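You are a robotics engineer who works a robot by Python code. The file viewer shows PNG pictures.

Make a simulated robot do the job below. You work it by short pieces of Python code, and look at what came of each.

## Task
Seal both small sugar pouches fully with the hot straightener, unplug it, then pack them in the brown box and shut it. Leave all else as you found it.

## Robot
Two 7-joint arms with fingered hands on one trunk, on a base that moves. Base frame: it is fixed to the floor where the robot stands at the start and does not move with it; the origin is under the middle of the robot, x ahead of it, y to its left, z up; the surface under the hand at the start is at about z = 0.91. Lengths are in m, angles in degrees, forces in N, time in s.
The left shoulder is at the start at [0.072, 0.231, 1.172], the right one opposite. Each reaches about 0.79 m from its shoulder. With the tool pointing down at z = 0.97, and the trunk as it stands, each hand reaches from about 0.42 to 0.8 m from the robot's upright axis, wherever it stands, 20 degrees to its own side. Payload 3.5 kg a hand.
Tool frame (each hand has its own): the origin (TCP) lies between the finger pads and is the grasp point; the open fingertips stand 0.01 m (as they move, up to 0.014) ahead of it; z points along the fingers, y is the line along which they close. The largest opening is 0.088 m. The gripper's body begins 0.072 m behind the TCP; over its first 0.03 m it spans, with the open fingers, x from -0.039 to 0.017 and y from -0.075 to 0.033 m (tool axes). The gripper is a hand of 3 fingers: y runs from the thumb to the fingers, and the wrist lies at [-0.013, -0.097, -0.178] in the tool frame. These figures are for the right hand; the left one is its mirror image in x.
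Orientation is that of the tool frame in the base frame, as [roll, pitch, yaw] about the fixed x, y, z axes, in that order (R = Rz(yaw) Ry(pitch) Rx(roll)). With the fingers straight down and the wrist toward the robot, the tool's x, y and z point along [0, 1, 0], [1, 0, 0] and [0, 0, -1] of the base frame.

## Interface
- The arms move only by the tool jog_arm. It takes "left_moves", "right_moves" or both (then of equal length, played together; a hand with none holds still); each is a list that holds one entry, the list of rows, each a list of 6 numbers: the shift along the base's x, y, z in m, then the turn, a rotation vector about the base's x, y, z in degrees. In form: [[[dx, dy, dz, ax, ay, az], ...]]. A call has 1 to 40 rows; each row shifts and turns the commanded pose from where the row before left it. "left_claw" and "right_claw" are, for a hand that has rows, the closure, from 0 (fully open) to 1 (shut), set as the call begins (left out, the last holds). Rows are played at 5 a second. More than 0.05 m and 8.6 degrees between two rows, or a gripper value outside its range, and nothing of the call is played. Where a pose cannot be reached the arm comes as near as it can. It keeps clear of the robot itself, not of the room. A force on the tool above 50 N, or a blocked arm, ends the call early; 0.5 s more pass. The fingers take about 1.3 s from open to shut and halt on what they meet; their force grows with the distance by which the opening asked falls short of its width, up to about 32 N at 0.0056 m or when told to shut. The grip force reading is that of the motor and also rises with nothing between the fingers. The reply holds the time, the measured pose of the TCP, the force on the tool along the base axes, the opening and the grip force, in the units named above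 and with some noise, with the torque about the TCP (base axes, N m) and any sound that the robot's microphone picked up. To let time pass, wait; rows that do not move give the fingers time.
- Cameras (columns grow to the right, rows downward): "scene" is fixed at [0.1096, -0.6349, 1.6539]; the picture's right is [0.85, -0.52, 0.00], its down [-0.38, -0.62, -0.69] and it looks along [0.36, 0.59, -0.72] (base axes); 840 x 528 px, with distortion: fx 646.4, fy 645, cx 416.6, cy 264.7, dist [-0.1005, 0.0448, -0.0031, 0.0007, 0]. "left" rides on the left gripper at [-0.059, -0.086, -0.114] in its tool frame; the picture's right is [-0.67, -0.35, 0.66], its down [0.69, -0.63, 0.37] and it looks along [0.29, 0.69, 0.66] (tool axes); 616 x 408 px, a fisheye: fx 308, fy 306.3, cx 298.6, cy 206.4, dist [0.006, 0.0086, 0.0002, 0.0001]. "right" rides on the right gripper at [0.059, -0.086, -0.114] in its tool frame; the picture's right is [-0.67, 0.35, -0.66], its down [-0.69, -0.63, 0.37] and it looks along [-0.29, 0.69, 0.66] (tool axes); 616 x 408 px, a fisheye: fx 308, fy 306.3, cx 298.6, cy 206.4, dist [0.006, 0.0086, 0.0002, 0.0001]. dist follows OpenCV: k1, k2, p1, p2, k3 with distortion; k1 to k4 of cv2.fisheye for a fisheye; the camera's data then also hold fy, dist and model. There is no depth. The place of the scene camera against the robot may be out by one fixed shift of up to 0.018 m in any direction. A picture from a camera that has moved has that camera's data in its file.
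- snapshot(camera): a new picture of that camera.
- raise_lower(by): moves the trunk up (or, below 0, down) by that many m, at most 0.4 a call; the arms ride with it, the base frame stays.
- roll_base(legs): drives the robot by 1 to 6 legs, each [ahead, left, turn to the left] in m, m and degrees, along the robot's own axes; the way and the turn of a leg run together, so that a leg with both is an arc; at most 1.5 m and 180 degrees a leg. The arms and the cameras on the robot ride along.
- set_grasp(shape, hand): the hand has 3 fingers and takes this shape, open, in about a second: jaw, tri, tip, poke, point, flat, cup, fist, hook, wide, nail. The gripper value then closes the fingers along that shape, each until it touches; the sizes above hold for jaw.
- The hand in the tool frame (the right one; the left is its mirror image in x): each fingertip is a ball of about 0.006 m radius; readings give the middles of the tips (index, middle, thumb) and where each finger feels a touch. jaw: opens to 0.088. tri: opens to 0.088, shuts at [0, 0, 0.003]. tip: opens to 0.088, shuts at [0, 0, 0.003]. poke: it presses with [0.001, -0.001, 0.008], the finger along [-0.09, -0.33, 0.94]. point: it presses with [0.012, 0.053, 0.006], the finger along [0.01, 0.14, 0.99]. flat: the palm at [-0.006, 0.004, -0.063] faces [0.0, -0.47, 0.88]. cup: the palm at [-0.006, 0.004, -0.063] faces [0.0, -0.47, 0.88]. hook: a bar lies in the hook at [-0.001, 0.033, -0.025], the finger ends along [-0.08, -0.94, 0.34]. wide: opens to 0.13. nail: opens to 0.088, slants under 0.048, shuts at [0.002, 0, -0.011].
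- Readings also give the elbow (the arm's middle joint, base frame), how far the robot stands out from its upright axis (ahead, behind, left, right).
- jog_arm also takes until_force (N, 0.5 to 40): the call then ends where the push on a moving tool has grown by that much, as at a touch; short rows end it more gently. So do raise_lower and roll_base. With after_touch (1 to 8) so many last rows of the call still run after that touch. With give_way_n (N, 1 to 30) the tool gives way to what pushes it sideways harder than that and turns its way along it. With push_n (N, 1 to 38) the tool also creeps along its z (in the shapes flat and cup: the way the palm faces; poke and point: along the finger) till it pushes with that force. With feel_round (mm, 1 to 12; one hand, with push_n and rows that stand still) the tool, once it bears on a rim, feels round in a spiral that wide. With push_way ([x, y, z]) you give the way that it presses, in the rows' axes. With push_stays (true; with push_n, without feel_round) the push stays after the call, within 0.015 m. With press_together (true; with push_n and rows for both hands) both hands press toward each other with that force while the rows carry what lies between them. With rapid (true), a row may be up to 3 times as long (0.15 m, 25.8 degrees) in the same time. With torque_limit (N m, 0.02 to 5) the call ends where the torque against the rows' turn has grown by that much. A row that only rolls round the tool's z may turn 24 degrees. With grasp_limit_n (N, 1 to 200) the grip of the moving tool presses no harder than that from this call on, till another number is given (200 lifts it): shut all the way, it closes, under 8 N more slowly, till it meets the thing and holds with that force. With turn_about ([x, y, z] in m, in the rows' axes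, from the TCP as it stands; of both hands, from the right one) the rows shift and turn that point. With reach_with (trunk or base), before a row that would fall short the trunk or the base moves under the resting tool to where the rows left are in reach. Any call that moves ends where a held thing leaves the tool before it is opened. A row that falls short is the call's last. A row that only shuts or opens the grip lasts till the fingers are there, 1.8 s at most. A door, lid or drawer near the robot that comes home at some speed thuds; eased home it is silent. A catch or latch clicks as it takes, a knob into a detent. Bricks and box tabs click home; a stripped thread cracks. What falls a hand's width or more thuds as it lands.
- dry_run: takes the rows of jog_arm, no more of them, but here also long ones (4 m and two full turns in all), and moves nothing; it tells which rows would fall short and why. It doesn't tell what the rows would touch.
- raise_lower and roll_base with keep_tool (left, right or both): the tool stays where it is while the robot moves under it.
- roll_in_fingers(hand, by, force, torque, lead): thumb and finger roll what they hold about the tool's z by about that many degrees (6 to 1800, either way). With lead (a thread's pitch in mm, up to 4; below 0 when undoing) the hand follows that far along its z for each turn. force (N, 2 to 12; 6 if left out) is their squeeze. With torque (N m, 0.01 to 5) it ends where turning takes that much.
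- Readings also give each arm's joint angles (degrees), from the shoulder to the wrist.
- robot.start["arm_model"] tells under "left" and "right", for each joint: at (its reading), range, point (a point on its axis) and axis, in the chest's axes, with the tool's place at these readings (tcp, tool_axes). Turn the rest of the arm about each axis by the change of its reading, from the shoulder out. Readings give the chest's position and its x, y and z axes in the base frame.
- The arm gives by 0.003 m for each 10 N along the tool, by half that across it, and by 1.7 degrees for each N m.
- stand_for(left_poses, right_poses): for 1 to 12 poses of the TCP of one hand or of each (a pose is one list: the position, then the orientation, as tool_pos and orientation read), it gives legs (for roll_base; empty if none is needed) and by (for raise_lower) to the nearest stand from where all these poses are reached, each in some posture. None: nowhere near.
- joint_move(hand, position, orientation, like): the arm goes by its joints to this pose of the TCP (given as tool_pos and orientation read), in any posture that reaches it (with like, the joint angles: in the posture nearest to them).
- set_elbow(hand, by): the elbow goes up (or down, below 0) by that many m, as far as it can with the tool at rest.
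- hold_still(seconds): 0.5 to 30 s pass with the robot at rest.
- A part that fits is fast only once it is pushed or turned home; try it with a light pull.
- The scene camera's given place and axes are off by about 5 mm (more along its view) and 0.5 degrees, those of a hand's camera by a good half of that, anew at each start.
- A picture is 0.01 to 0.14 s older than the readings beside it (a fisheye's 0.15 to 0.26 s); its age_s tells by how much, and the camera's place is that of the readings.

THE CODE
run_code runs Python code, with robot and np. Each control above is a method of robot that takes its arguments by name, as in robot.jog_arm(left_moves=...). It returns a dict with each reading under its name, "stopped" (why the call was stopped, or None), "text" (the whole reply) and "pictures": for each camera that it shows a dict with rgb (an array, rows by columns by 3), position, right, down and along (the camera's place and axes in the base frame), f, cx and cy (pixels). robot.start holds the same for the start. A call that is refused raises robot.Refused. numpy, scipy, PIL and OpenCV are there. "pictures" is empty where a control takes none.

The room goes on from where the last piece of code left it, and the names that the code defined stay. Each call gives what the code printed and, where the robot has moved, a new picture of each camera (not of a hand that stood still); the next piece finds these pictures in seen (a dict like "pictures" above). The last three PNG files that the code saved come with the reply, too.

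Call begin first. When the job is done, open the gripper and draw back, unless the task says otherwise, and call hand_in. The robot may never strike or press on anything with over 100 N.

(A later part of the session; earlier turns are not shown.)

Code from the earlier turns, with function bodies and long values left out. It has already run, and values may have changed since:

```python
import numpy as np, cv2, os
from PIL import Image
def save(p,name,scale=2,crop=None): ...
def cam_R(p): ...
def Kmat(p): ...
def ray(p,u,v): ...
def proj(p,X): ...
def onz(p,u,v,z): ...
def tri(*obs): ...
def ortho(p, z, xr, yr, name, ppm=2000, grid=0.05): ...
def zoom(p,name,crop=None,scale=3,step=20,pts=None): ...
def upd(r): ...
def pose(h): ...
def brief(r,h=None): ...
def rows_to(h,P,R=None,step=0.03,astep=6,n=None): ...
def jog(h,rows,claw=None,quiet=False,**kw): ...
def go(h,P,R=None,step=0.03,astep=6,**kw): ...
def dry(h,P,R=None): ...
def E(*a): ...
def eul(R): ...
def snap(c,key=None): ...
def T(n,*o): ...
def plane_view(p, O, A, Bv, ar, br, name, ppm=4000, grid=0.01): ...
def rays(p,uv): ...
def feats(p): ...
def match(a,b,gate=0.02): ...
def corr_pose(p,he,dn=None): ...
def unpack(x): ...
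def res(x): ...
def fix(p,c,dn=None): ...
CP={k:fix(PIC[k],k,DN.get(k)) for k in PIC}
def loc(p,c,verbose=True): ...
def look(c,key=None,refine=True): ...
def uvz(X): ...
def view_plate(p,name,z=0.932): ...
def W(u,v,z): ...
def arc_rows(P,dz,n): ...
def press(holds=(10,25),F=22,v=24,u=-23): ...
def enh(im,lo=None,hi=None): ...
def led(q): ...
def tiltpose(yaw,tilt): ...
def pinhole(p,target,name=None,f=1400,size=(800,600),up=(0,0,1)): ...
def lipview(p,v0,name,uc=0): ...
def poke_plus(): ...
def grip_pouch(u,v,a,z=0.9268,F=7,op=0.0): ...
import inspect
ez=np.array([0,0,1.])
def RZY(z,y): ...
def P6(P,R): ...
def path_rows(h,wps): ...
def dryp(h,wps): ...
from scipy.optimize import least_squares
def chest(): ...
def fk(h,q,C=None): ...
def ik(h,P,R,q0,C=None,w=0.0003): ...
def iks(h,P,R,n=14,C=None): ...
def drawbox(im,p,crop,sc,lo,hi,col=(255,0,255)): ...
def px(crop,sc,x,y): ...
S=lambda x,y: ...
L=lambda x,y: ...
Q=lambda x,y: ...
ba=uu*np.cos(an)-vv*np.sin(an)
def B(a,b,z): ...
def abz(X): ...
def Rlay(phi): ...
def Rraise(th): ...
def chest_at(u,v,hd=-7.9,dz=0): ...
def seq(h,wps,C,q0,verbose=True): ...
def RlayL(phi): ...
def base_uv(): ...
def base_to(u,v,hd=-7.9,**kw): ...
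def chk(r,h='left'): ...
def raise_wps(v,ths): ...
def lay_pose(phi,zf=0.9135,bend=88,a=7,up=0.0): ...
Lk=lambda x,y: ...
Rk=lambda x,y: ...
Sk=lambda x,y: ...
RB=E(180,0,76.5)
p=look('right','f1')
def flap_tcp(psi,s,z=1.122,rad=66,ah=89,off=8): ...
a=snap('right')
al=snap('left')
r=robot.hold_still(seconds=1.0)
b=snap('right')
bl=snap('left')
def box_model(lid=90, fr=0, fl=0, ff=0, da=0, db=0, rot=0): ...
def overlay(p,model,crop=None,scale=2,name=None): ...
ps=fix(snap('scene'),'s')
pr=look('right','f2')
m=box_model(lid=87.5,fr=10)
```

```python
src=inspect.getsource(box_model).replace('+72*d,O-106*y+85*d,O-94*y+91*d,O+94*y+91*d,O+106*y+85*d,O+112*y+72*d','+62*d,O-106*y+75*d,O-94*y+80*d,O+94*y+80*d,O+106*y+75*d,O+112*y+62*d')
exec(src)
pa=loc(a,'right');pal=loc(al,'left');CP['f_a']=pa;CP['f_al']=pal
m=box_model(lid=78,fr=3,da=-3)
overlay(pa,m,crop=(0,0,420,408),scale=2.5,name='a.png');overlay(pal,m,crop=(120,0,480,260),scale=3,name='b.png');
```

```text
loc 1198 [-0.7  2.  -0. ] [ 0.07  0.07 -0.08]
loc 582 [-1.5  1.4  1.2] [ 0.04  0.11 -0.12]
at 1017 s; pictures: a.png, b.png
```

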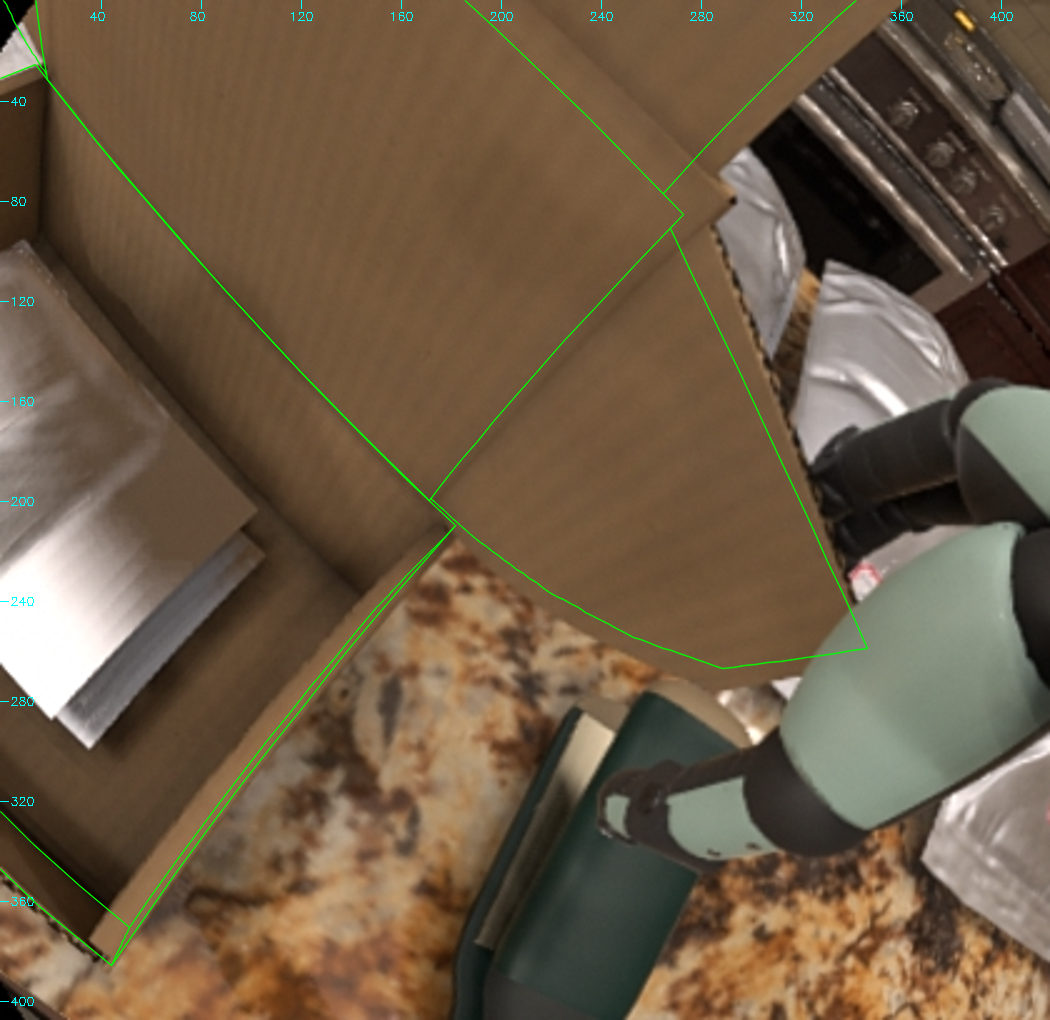

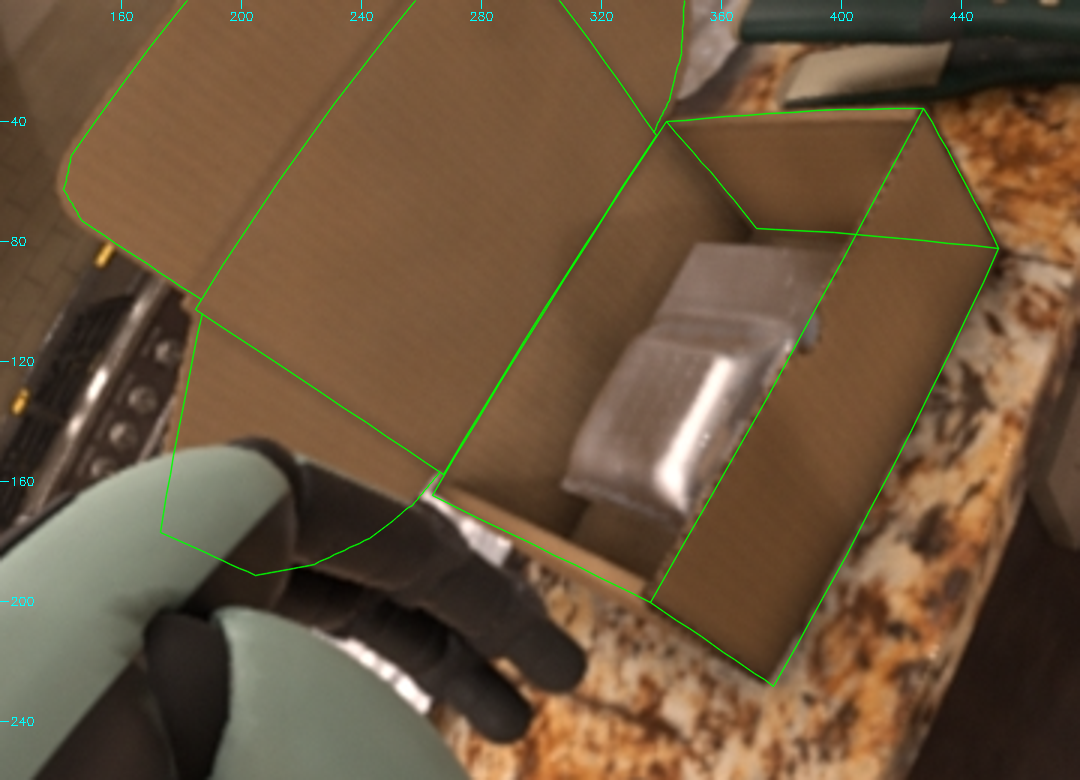

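```python
def box_pts(lid=90,fr=0,fl=0,ff=0,da=0,db=0,rot=0):
    m=box_model(lid,fr,fl,ff,da,db,rot)
    return dict(FR=m[0][0],BR=m[0][1],BL=m[0][2],FL=m[0][3],FRb=m[0][5],FLb=m[0][6],BRb=m[1][1],TR=m[2][1],TL=m[2][2],r1=m[3][1],r2=m[3][2],l1=m[4][1],l2=m[4][2],r0=m[3][0],l0=m[4][0],fR=m[5][2],fL=m[5][5])
def fit_box(obs,free,**x0):
    def f(x):
        pts=box_pts(**{**x0,**dict(zip(free,x))});return np.concatenate([proj(p,pts[k])-np.array([u,v]) for p,k,u,v in obs])
    s=least_squares(f,[x0.get(k,90 if k=='lid' else 0) for k in free],diff_step=None,x_scale=1.0);res=dict(zip(free,np.round(s.x,1)));print(res,np.round(s.fun,1));return {**x0,**res}
o=lambda p,k,x,y,crop,sc:(p,k,*px(crop,sc,x,y))
fit_box([o(pa,'TR',735,200,(0,0),2.5),o(pa,'BR',457,537,(0,0),2.5),o(pa,'FR',112,965,(0,0),2.5),o(pa,'r2',735,688,(0,0),2.5),o(pa,'BL',42,75,(0,0),2.5),o(pal,'TL',183,305,(120,0),3),o(pal,'FL',650,601,(120,0),3),o(pal,'FR',924,109,(120,0),3)],['lid','fr','da','db','rot'])
p2=CP['f2']
fit_box([o(p2,'TR',718,180,(0,0),2.5),o(p2,'BR',410,562,(0,0),2.5),o(p2,'FR',50,1002,(0,0),2.5),o(ps,'r2',652,836,(340,90),2.5),o(ps,'l1',314,138,(340,90),2.5),o(ps,'FL',63,466,(340,90),2.5)],['lid','fr','da','db','rot']);
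```

```text
{'lid': np.float64(82.3), 'fr': np.float64(6.5), 'da': np.float64(-2.5), 'db': np.float64(-2.3), 'rot': np.float64(-0.9)} [-0.  -0.1  1.4 -0.3 -0.3  3.1 -3.  -2.3  0.9 -3.1  1.3 -2.1 -0.9 -0.9  1.2 -0.7]
{'lid': np.float64(87.2), 'fr': np.float64(1.9), 'da': np.float64(0.1), 'db': np.float64(-2.1), 'rot': np.float64(-0.9)} [-1.4 -0.9  2.  -1.1  0.   2.7 -0.  -0.1  1.8  0.1  0.5  0.2]
at 1017 s; pictures: none, as the robot has not moved
```

```python
def Rfw(t):  # fingers pointing into the counter along the box depth, t degrees from vertical
    f=np.radians(t);return RZY(np.sin(f)*ba-np.cos(f)*ez,np.cos(f)*ba+np.sin(f)*ez)
r=go('left',B(-60,90,1.16),Rfw(35),step=0.02,astep=5,quiet=True,claw=1.0,grasp_limit_n=10);chk(r)
r=go('left',B(45,80,1.15),Rfw(50),step=0.012,astep=4,quiet=True);chk(r)
r=go('left',B(70,80,1.15),Rfw(50),step=0.003,quiet=True,until_force=2);chk(r);print(r.get('left_touch'),abz(pose('left')[0]))
r=go('right',flap_tcp(6,-1,z=1.106,rad=70,ah=83),RB,step=0.003,quiet=True,until_force=2.5);chk(r,'right')
for ps_ in ([9,12,15,18,21,24,27,30],[33,36,39,42,45,48,51,54,57,60]):
    r=jog('right',path_rows('right',[(flap_tcp(p,-1,z=1.106,rad=70,ah=83),RB) for p in ps_]),quiet=True,until_force=4);ok=chk(r,'right')
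    r=robot.hold_still(seconds=1.0);print(r['right_mean force'],r.get('right_touch'),r['left_mean force'])
    if not ok: break
a=snap('right')
r=jog('right',path_rows('right',[(flap_tcp(p,-1,z=1.106,rad=70,ah=83),RB) for p in np.arange(57,34,-3)]),quiet=True);chk(r,'right')
r=robot.hold_still(seconds=1.0);print(r['right_mean force'],r.get('right_touch'))
b=snap('right');Image.fromarray(np.hstack([a['rgb'],b['rgb']])).save('a.png')
```

```text
[ -76.5  383.9 1160.4] [145.0, 0.1, 76.7] F [-0.2, 0.4, -0.5] gap 0.0 q [ 75.  74. -41. 131.  66. -98. 102.]  
[  24.6  363.4 1148.9] [130.3, -0.1, 76.3] F [0.0, 0.2, -0.1] gap 0.0 q [ 70.  62. -47. 114.  30. -78.  96.]  
[  49.7  361.1 1150. ] [129.9, 0.1, 76.3] F [0.2, -0.7, -0.1] gap 0.0 q [ 72.  60. -48. 107.  28. -73.  94.]  
None [  69.3   79.8 1150. ]
[   5.7   91.5 1108.7] [-179.9, 0.2, 76.3] F [0.7, -0.6, 0.4] gap 0.0529 q [  98.   38.  -57.   72.   93. -103.   84.]  
[ -22.3  100.7 1104.2] [-179.9, -0.4, 76.7] F [1.4, -1.7, 0.8] gap 0.053 q [  97.   41.  -58.   82.   95. -105.   91.]  
[0.79, -1.6, 0.53] [[0.0103, 0.0259, -0.0474], None, None] [-0.92, 0.0, -0.21]
[ -49.5  127.3 1107.2] [179.9, 0.0, 76.2] F [1.7, -1.7, -0.1] gap 0.0533 q [  99.   41.  -60.   87.   98. -109.  100.]  
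[0.56, -1.72, 0.83] [[0.0106, 0.0239, -0.0533], None, None] [-1.03, 0.58, -0.18]
[ -28.4  105.8 1103.5] [-180.0, 0.2, 76.7] F [-0.6, -0.1, 0.5] gap 0.0533 q [  98.   42.  -59.   83.   95. -106.   93.]  
[0.03, -0.03, 0.04] None
at 1038 s; pictures: scene, right, left, a.png
```

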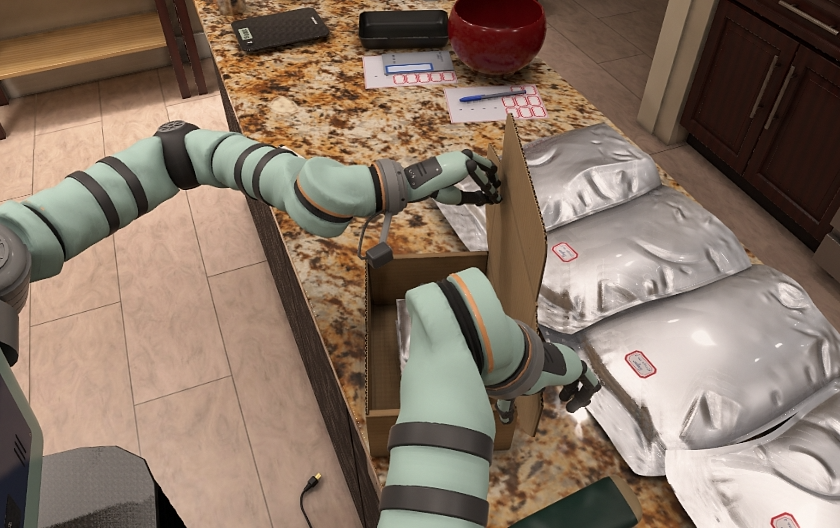

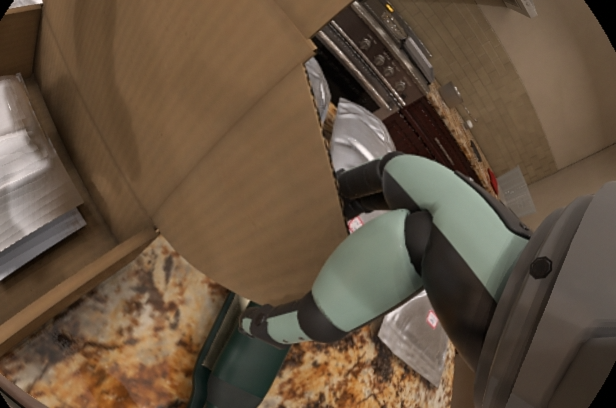

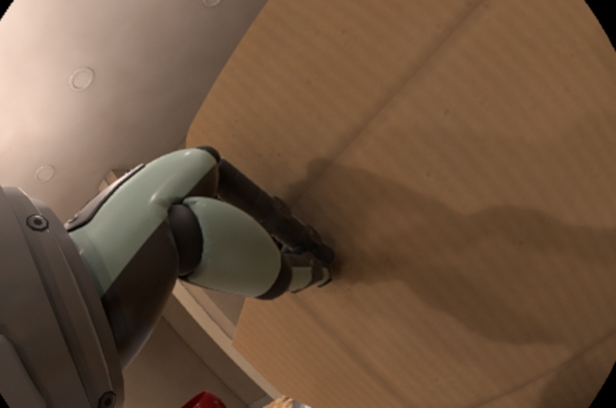

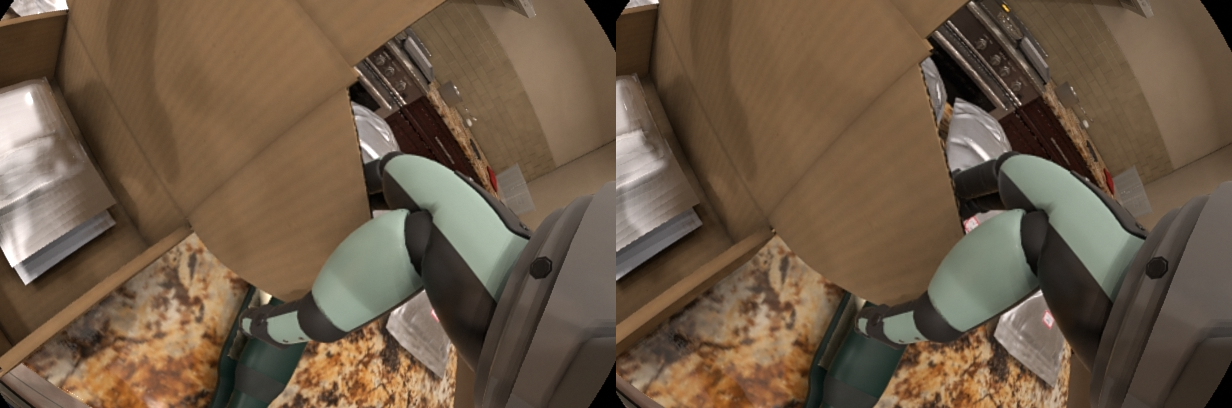

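```python
r=go('left',B(0,90,1.17),Rfw(45),step=0.008,astep=4,quiet=True);chk(r)
r=go('left',B(-170,130,1.16),E(180,0,65),step=0.02,astep=5,quiet=True,claw=0.5);chk(r)
P,R=pose('right')
r=go('right',P+ez*0.09,R,step=0.005,quiet=True,until_force=3);ok=chk(r,'right')
if ok:
    r=go('right',B(-230,-260,1.17),E(180,0,100),step=0.02,astep=5,quiet=True);chk(r,'right')
robot.hold_still(seconds=0.6)
ps=fix(snap('scene','s8'),'s');CP['s8']=ps;pr=look('right','f3');pl=look('left','f3l')
zoom(ps,'a.png',crop=(340,90,640,490),scale=3.5,step=20)
```

```text
[ -18.5  380.  1169.7] [134.9, -0.3, 76.8] F [-0.3, 0.1, -0.1] gap 0.0 q [ 72.  69. -43. 122.  45. -86.  97.]  
[-184.   434.1 1159.1] [179.8, -0.1, 65.1] F [0.1, 0.3, -0.1] gap 0.043 q [  85.   91.  -40.  127.  123. -100.   80.]  
[ -29.7  106.  1194.6] [-180.0, 0.2, 76.7] F [0.2, -0.3, 0.6] gap 0.0533 q [ 108.   40.  -57.   73.  105. -114.   90.]  
[-279.1   51.6 1170.4] [-179.8, 0.0, 100.0] F [-0.7, -0.4, -0.3] gap 0.0533 q [  96.   79.  -41.  135.  129. -106.   93.]  
loc 1686 [-1.3 -0.9  1.3] [ 0.05 -0.05  0.08]
loc 631 [-1.1  1.2 -0.2] [0.07 0.09 0.09]
at 1054 s; pictures: scene, right, left, a.png
```

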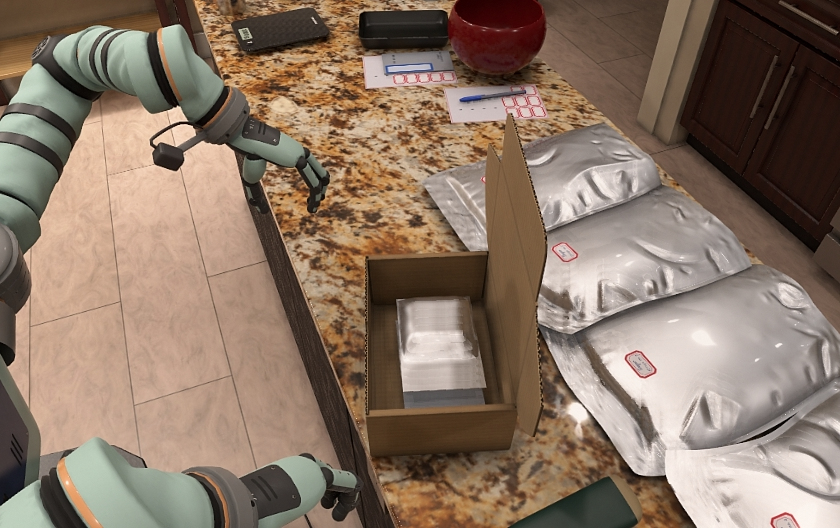

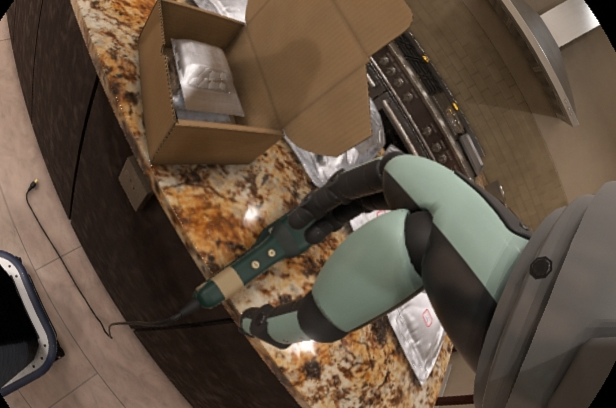

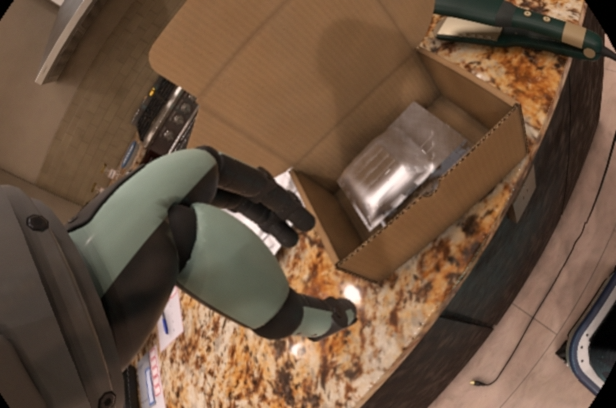

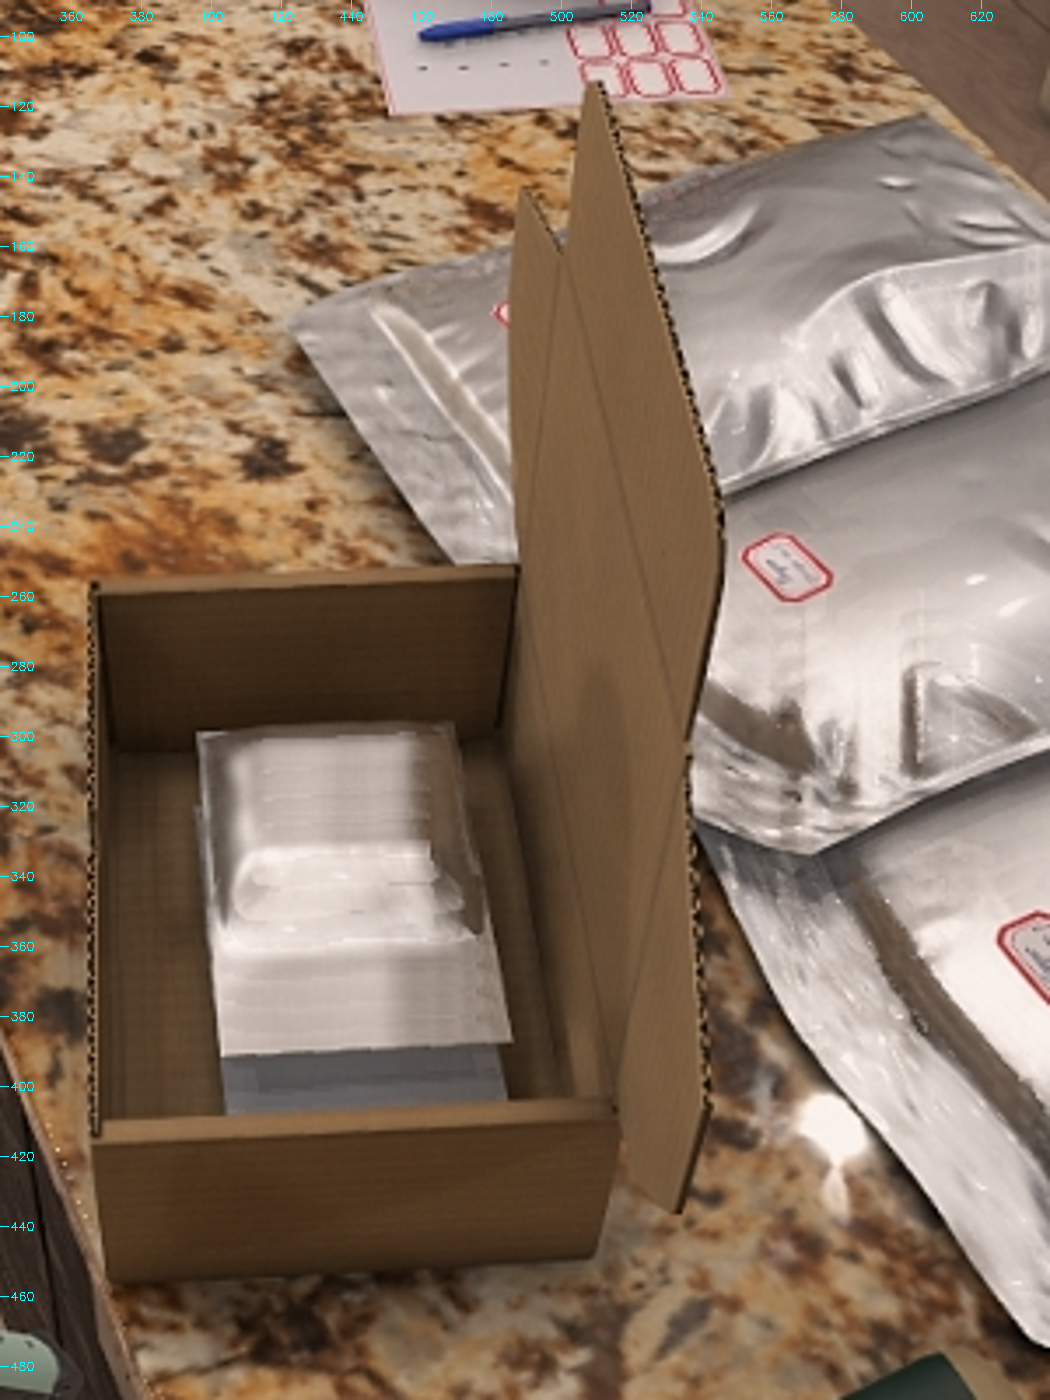

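```python
c_=(340,90);ps=CP['s8']
st=fit_box([o(ps,'FR',92,1140,c_,3.5),o(ps,'FL',91,582,c_,3.5),o(ps,'BL',519,565,c_,3.5),o(ps,'BR',620,1115,c_,3.5),o(ps,'FRb',106,1283,c_,3.5),o(ps,'BRb',595,1256,c_,3.5),o(ps,'TR',692,750,c_,3.5),o(ps,'r1',711,1105,c_,3.5),o(ps,'r2',680,1213,c_,3.5),o(ps,'l1',523,186,c_,3.5)],['lid','fr','fl','da','db','rot'])
m=box_model(**st)
Image.fromarray(np.hstack([overlay(CP['f3'],m,crop=(100,0,430,200),scale=2.4),overlay(CP['f3l'],m,crop=(130,0,560,300),scale=1.6)])).save('a.png')
print({k:uvz(v) for k,v in box_pts(**st).items() if k in ('FR','FL','BL','BR')})
```

```text
{'lid': np.float64(90.9), 'fr': np.float64(3.0), 'fl': np.float64(0.4), 'da': np.float64(-22.2), 'db': np.float64(19.9), 'rot': np.float64(-14.3)} [-0.   0.4  0.1 -0.1  0.5 -0.   0.4  0.1  0.8  0.4 -1.6  1.1 -0.1  0.1  0.2 -0.6 -0.2 -0.9  0.   0.2]
{'FR': array([-172.9,  218.7, 1010. ]), 'BR': array([  -9.3,  159.5, 1010. ]), 'BL': array([  78.6,  402.1, 1010. ]), 'FL': array([ -85. ,  461.3, 1010. ])}
at 1054 s; pictures: a.png
```

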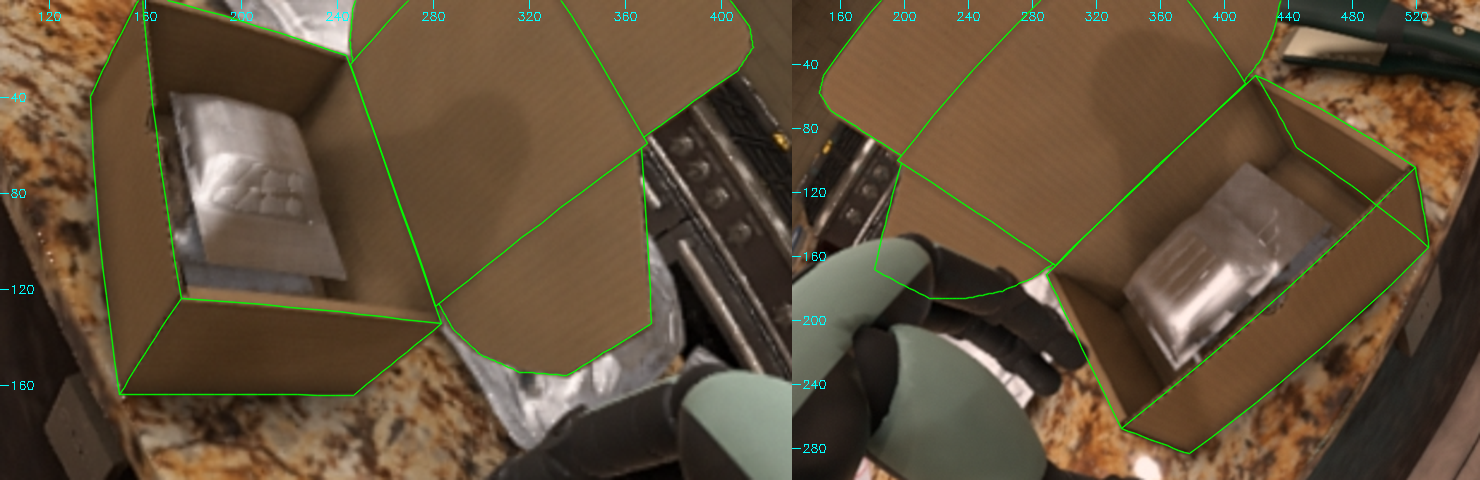

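```python
pa=loc(a,'right');CP['f_b']=pa
overlay(pa,box_model(**{**st,'fr':20}),crop=(0,0,440,408),scale=2.5,name='a.png');
overlay(CP['f_al'],box_model(lid=82.3,fr=6.5,da=-2.5,db=-2.3,rot=-0.9),crop=(120,0,480,260),scale=3,name='b.png');
```

```text
loc 1106 [ 0.1  1.5 -0.5] [ 0.01 -0.01  0.02]
at 1054 s; pictures: a.png, b.png
```

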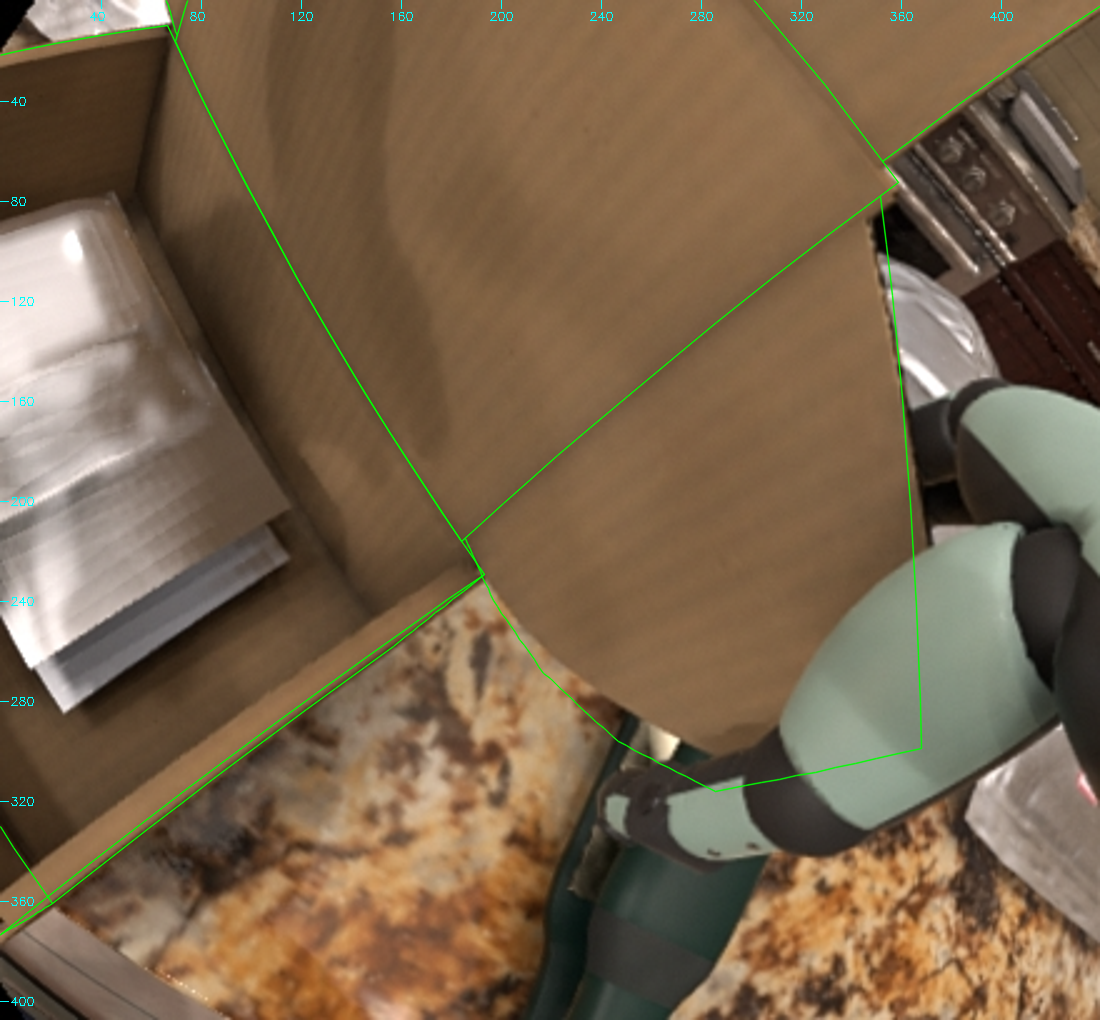

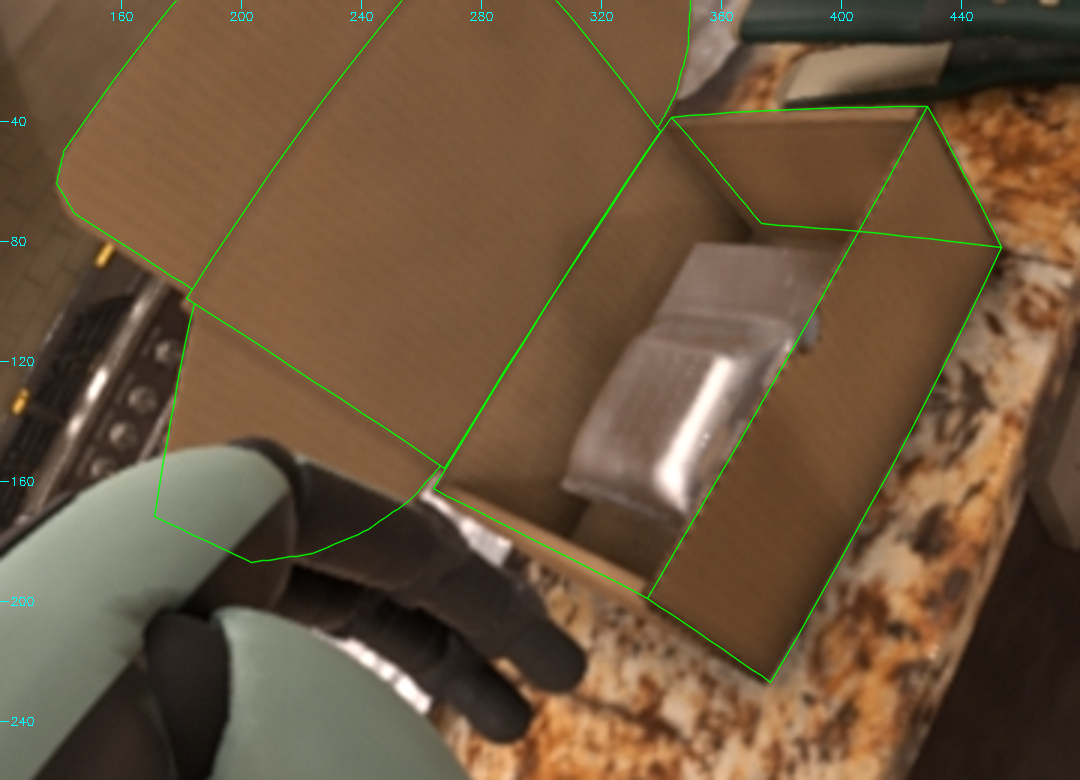

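```python
def BB(st,a,b,z):
    c,s_=np.cos(np.radians(st['rot'])),np.sin(np.radians(st['rot']));return B(c*a-s_*b+st['da'],s_*a+c*b+st['db'],z)
Rg=E(180,0,166.5+st['rot'])
r=go('right',BB(st,-35,-124.5,1.08),Rg,step=0.02,astep=5,quiet=True,claw=0.6);ok=chk(r,'right')
r=go('right',BB(st,-35,-124.5,0.988),Rg,step=0.006,quiet=True,until_force=2.5);ok=chk(r,'right')
if ok:
    r=jog('right',[[0]*6]*6,claw=1.0,grasp_limit_n=22)
```

```text
[-121.8  207.1 1079.4] [-179.9, -0.2, 152.1] F [0.6, 1.1, -0.4] gap 0.0325 q [  83.   32.  -39.   89.  114. -100.   23.]  
[-124.9  205.   990.4] [179.8, -0.3, 152.2] F [0.2, 0.3, 0.0] gap 0.0325 q [ 72.  30. -41.  92. 103. -93.  17.]  
t 1062.9 stopped: None
  right [0.2961, -0.2919, 0.9903] [179.8, -0.2, 152.0] F [1.1, -0.8, 0.0] T [-0.03, -0.01, -0.06] gap 0.0027 grip 21.7 q [71.6, 30.2, -40.6, 92.3, 103.3, -93.1, 17.1] elb [0.0689, -0.571, 1.0642]
   | left_mean force: [-0.02, 0.06, 0.11]
   | right_mean force: [0.08, -0.3, -0.1]
   | right_touch: [[0.006, 0.004, 0.0026], [-0.0087, 0.004, 0.003], [-0.0002, -0.0058, 0.0026]]
   | right joints allow a turn about the tool's z of: [140.0, -80.0]
at 1063 s; pictures: scene, right
```

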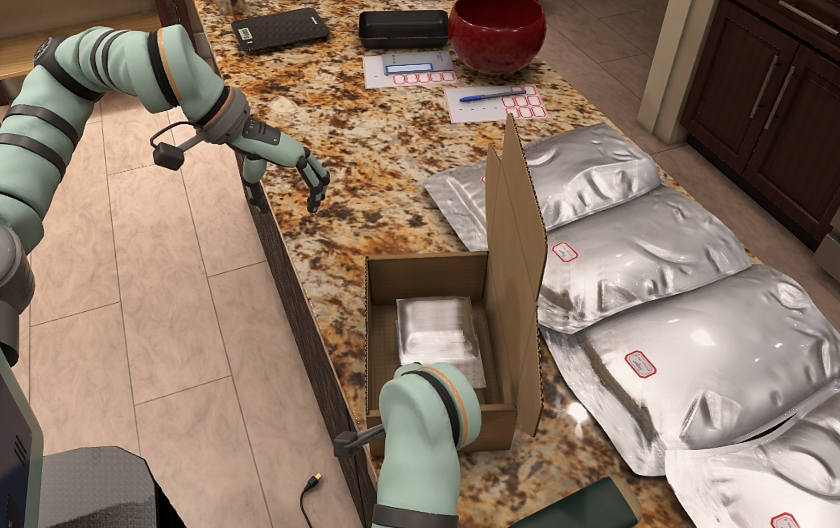

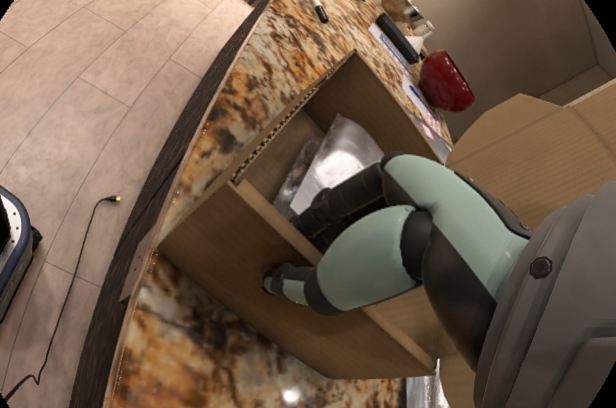

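```python
r=go('right',B(-35,-124.5,0.990),E(180,0,166.5),step=0.003,astep=1,quiet=True,until_force=6);chk(r,'right')
r=robot.hold_still(seconds=0.8);upd(r);print(r['right_mean force'],r['right_torque'])
ps=fix(snap('scene','s9'),'s');CP['s9']=ps
overlay(ps,box_model(lid=91),crop=(340,90,640,490),scale=2.5,name='a.png');
```

```text
[-74.7 168.7 988.4] [179.9, 0.1, 166.9] F [-1.8, 0.6, 2.0] gap 0.0027 q [  76.   27.  -36.   70.  117. -101.  -11.]  
[-1.74, 1.15, 0.92] [0.02, 0.01, 0.01]
at 1068 s; pictures: scene, right, a.png
```

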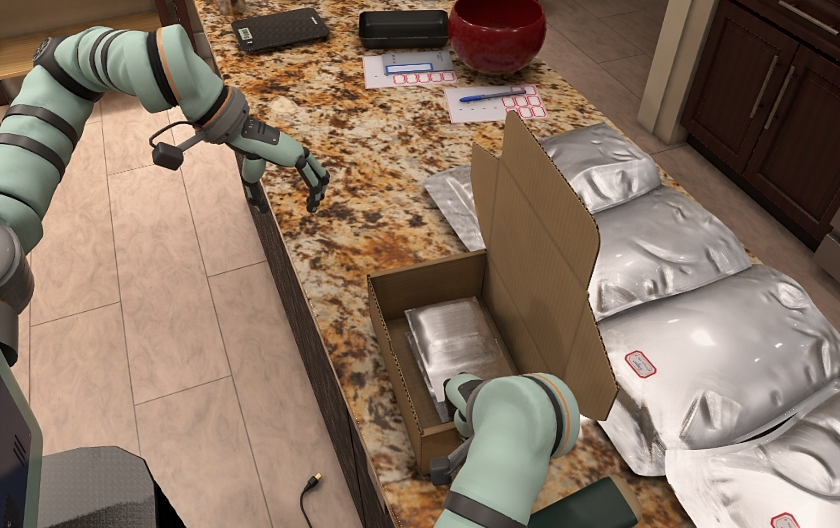

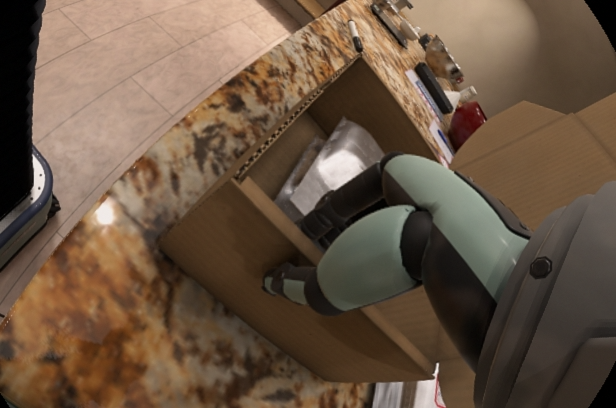

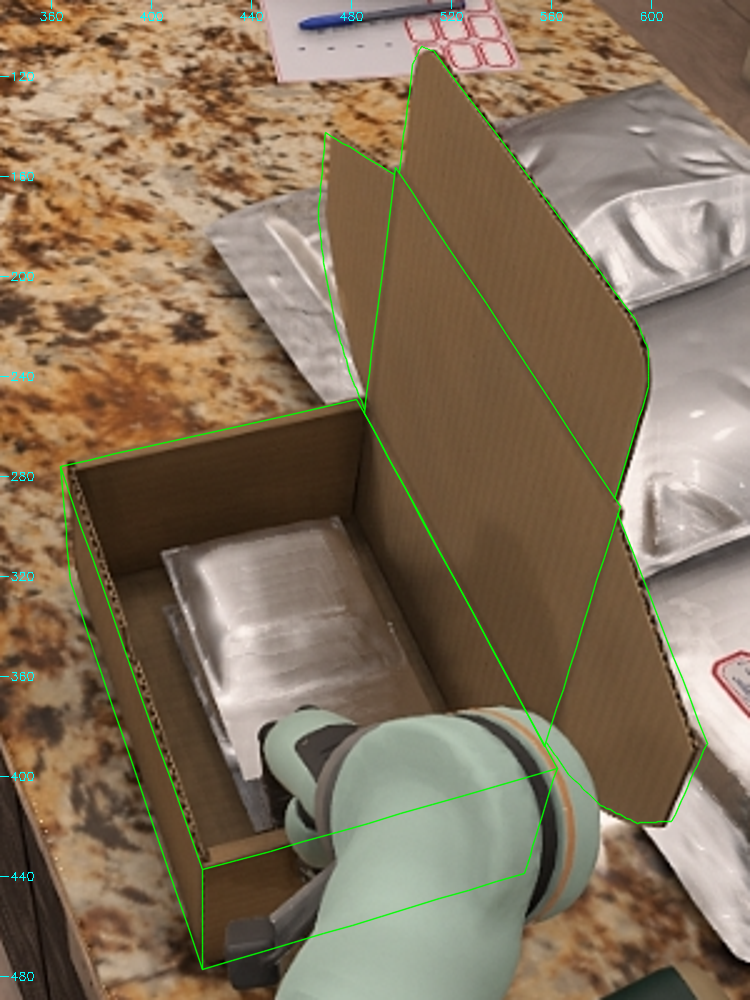

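```python
def lid_pt(L,rad,off=0,b=0,da=3):
    l=np.radians(L);return B(86.5+da-rad*np.cos(l)+off*np.sin(l),b,1.011+(rad*np.sin(l)+off*np.cos(l))/1000)
Rl=Rfw(20);tipoff=Rl.apply([0.002,0.034,0.003])
w=[(B(-60,60,1.29),Rl),(lid_pt(91,285,16,50)-tipoff,Rl),(lid_pt(91,228,16,50)-tipoff,Rl),(lid_pt(70,228,9,50)-tipoff,Rl)]
r=dryp('left',w)
if 'every row' in r['text']:
    r=go('left',*w[0],step=0.02,astep=5,quiet=True,claw=0.36);chk(r)
    r=go('left',*w[1],step=0.012,quiet=True);chk(r)
    r=go('left',*w[2],step=0.005,quiet=True,until_force=2.5);ok=chk(r)
    if ok:
        for Ls in ([91,89,87,85,83,81,79],[77,75,73,71,69]):
            r=jog('left',path_rows('left',[(lid_pt(L,228,9,50)-tipoff,Rl) for L in Ls]),quiet=True,until_force=4);ok=chk(r)
            r=robot.hold_still(seconds=1.0);print(r['left_mean force'],r.get('left_touch'),r['right_mean force'])
            if not ok: break
ps=fix(snap('scene','s10'),'s');CP['s10']=ps;pr=look('right','f4')
overlay(ps,box_model(lid=71,da=3),crop=(340,90,640,490),scale=2.5,name='a.png');overlay(pr,box_model(lid=71,da=3),scale=2,name='b.png');
```

```text
every row is in reach
left fingertips at the last pose, as now bent (base frame): [[0.428, -0.183, 1.227], [0.431, -0.17, 1.227], [0.377, -0.166, 1.208]]
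[ -80.4  354.4 1290.4] [160.1, 0.0, 76.8] F [-0.4, 0.3, -0.5] gap 0.0554 q [ 108.   66.  -49.  104.  104. -114.   96.]  
[  55.2  328.6 1286.5] [160.0, 0.2, 76.2] F [-0.2, -0.2, -0.1] gap 0.0554 q [106.  48. -48.  70.  85. -97.  69.]  
[  53.9  327.8 1230.4] [159.8, 0.1, 76.1] F [-0.5, -0.3, 0.9] gap 0.0554 q [ 99.  50. -49.  79.  81. -94.  74.]  
[   0.   334.7 1226.9] [160.2, -0.2, 76.8] F [1.3, -0.3, 0.0] gap 0.0563 q [  98.   57.  -49.   94.   87. -102.   86.]  
[0.83, -0.31, 0.28] [[-0.0046, 0.0295, 0.0029], [0.0099, 0.0289, 0.0026], None] [0.05, 0.92, 1.19]
[ -39.8  338.  1218.6] [159.8, 0.2, 76.7] F [0.7, 0.0, 0.5] gap 0.0564 q [  97.   62.  -49.  106.   90. -106.   94.]  
[0.58, -0.02, 0.39] [None, [0.0094, 0.0284, 0.0043], None] [0.38, 0.61, 1.41]
loc 486 [-0.9 -0.1 -0.6] [ 0.02 -0.15 -0.04]
at 1083 s; pictures: scene, left, a.png, b.png
```

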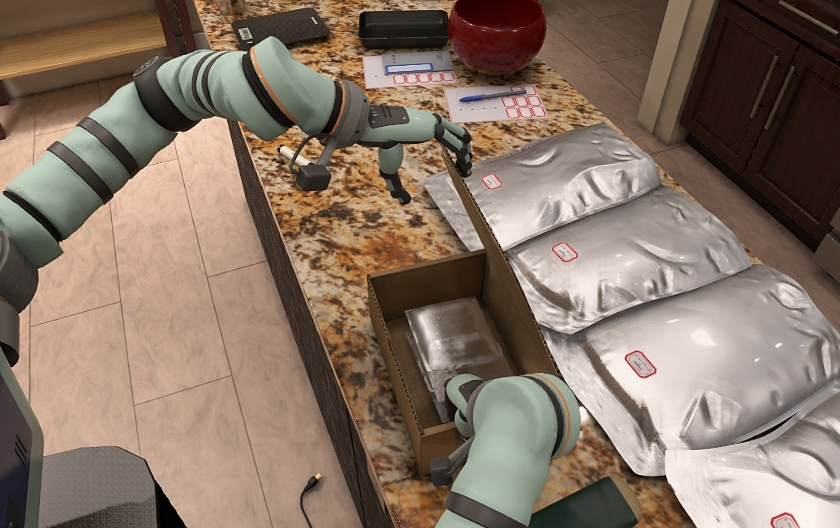

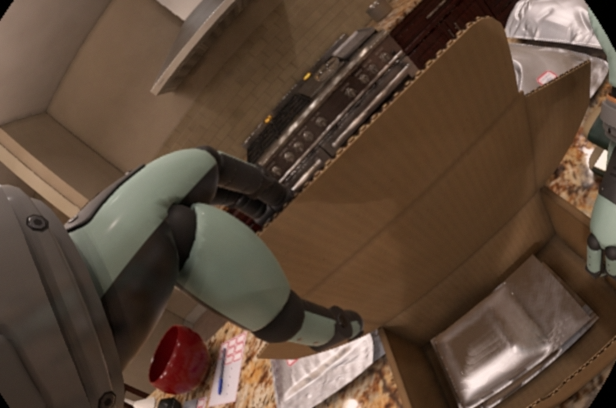

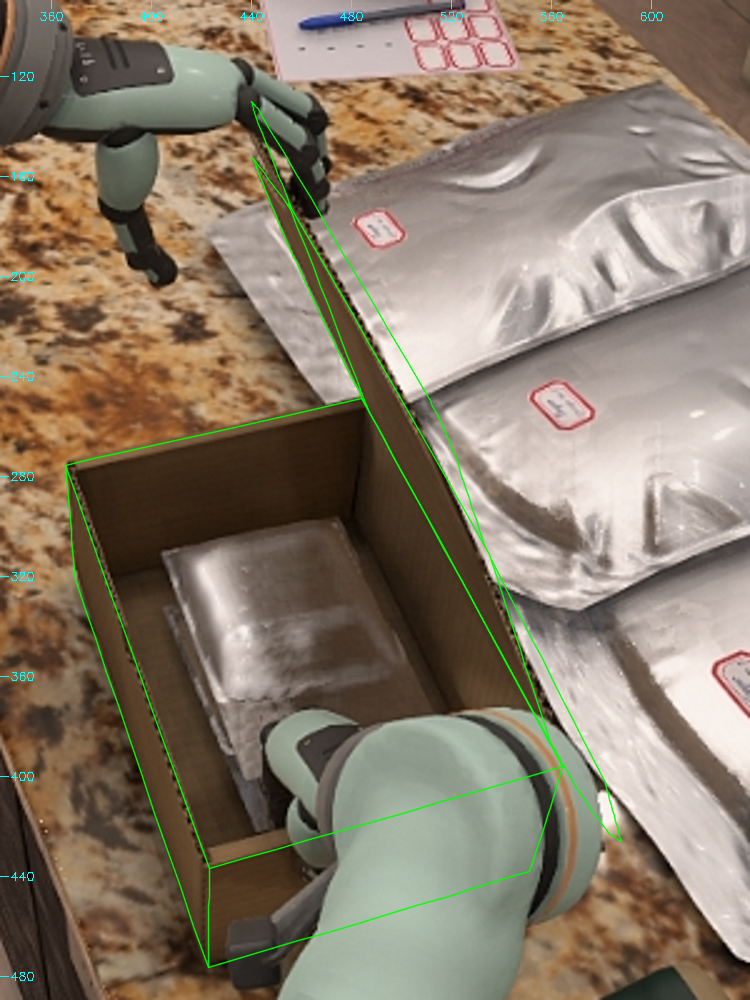

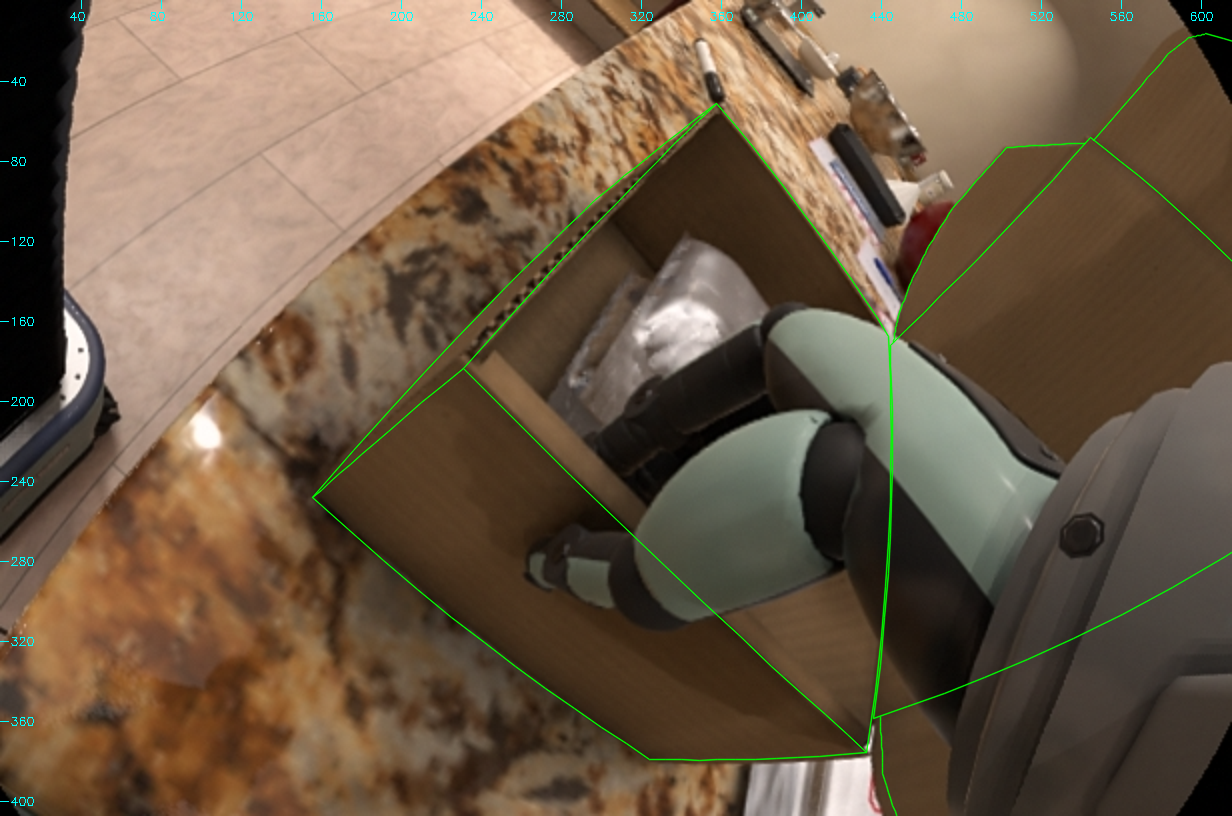

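```python
r=jog('left',path_rows('left',[(lid_pt(L,228,9,50)-tipoff,Rl) for L in (71,73,75,77,79,81)]),quiet=True);chk(r)
r=robot.hold_still(seconds=1.5);print(r['left_mean force'],r.get('left_touch'),r['right_mean force'])
ps=fix(snap('scene','s11'),'s');CP['s11']=ps;pr=look('right','f5');pl=look('left','f5l')
m=box_model(lid=76,da=3)
overlay(ps,m,crop=(340,90,640,490),scale=2.5,name='a.png');overlay(pl,m,scale=2,name='b.png');
```

```text
[   6.4  333.1 1230.1] [160.2, -0.4, 76.6] F [0.6, 0.0, 0.8] gap 0.0569 q [  98.   56.  -49.   92.   86. -102.   84.]  
[0.28, -0.01, 0.06] None [-1.77, -0.41, 0.07]
loc 487 [ 0.2 -1.3 -1. ] [ 0.02 -0.05 -0.08]
loc 29 [ 0.2  0.3 -0.1] [ 0.05 -0.02  0.03]
at 1087 s; pictures: scene, left, a.png, b.png
```

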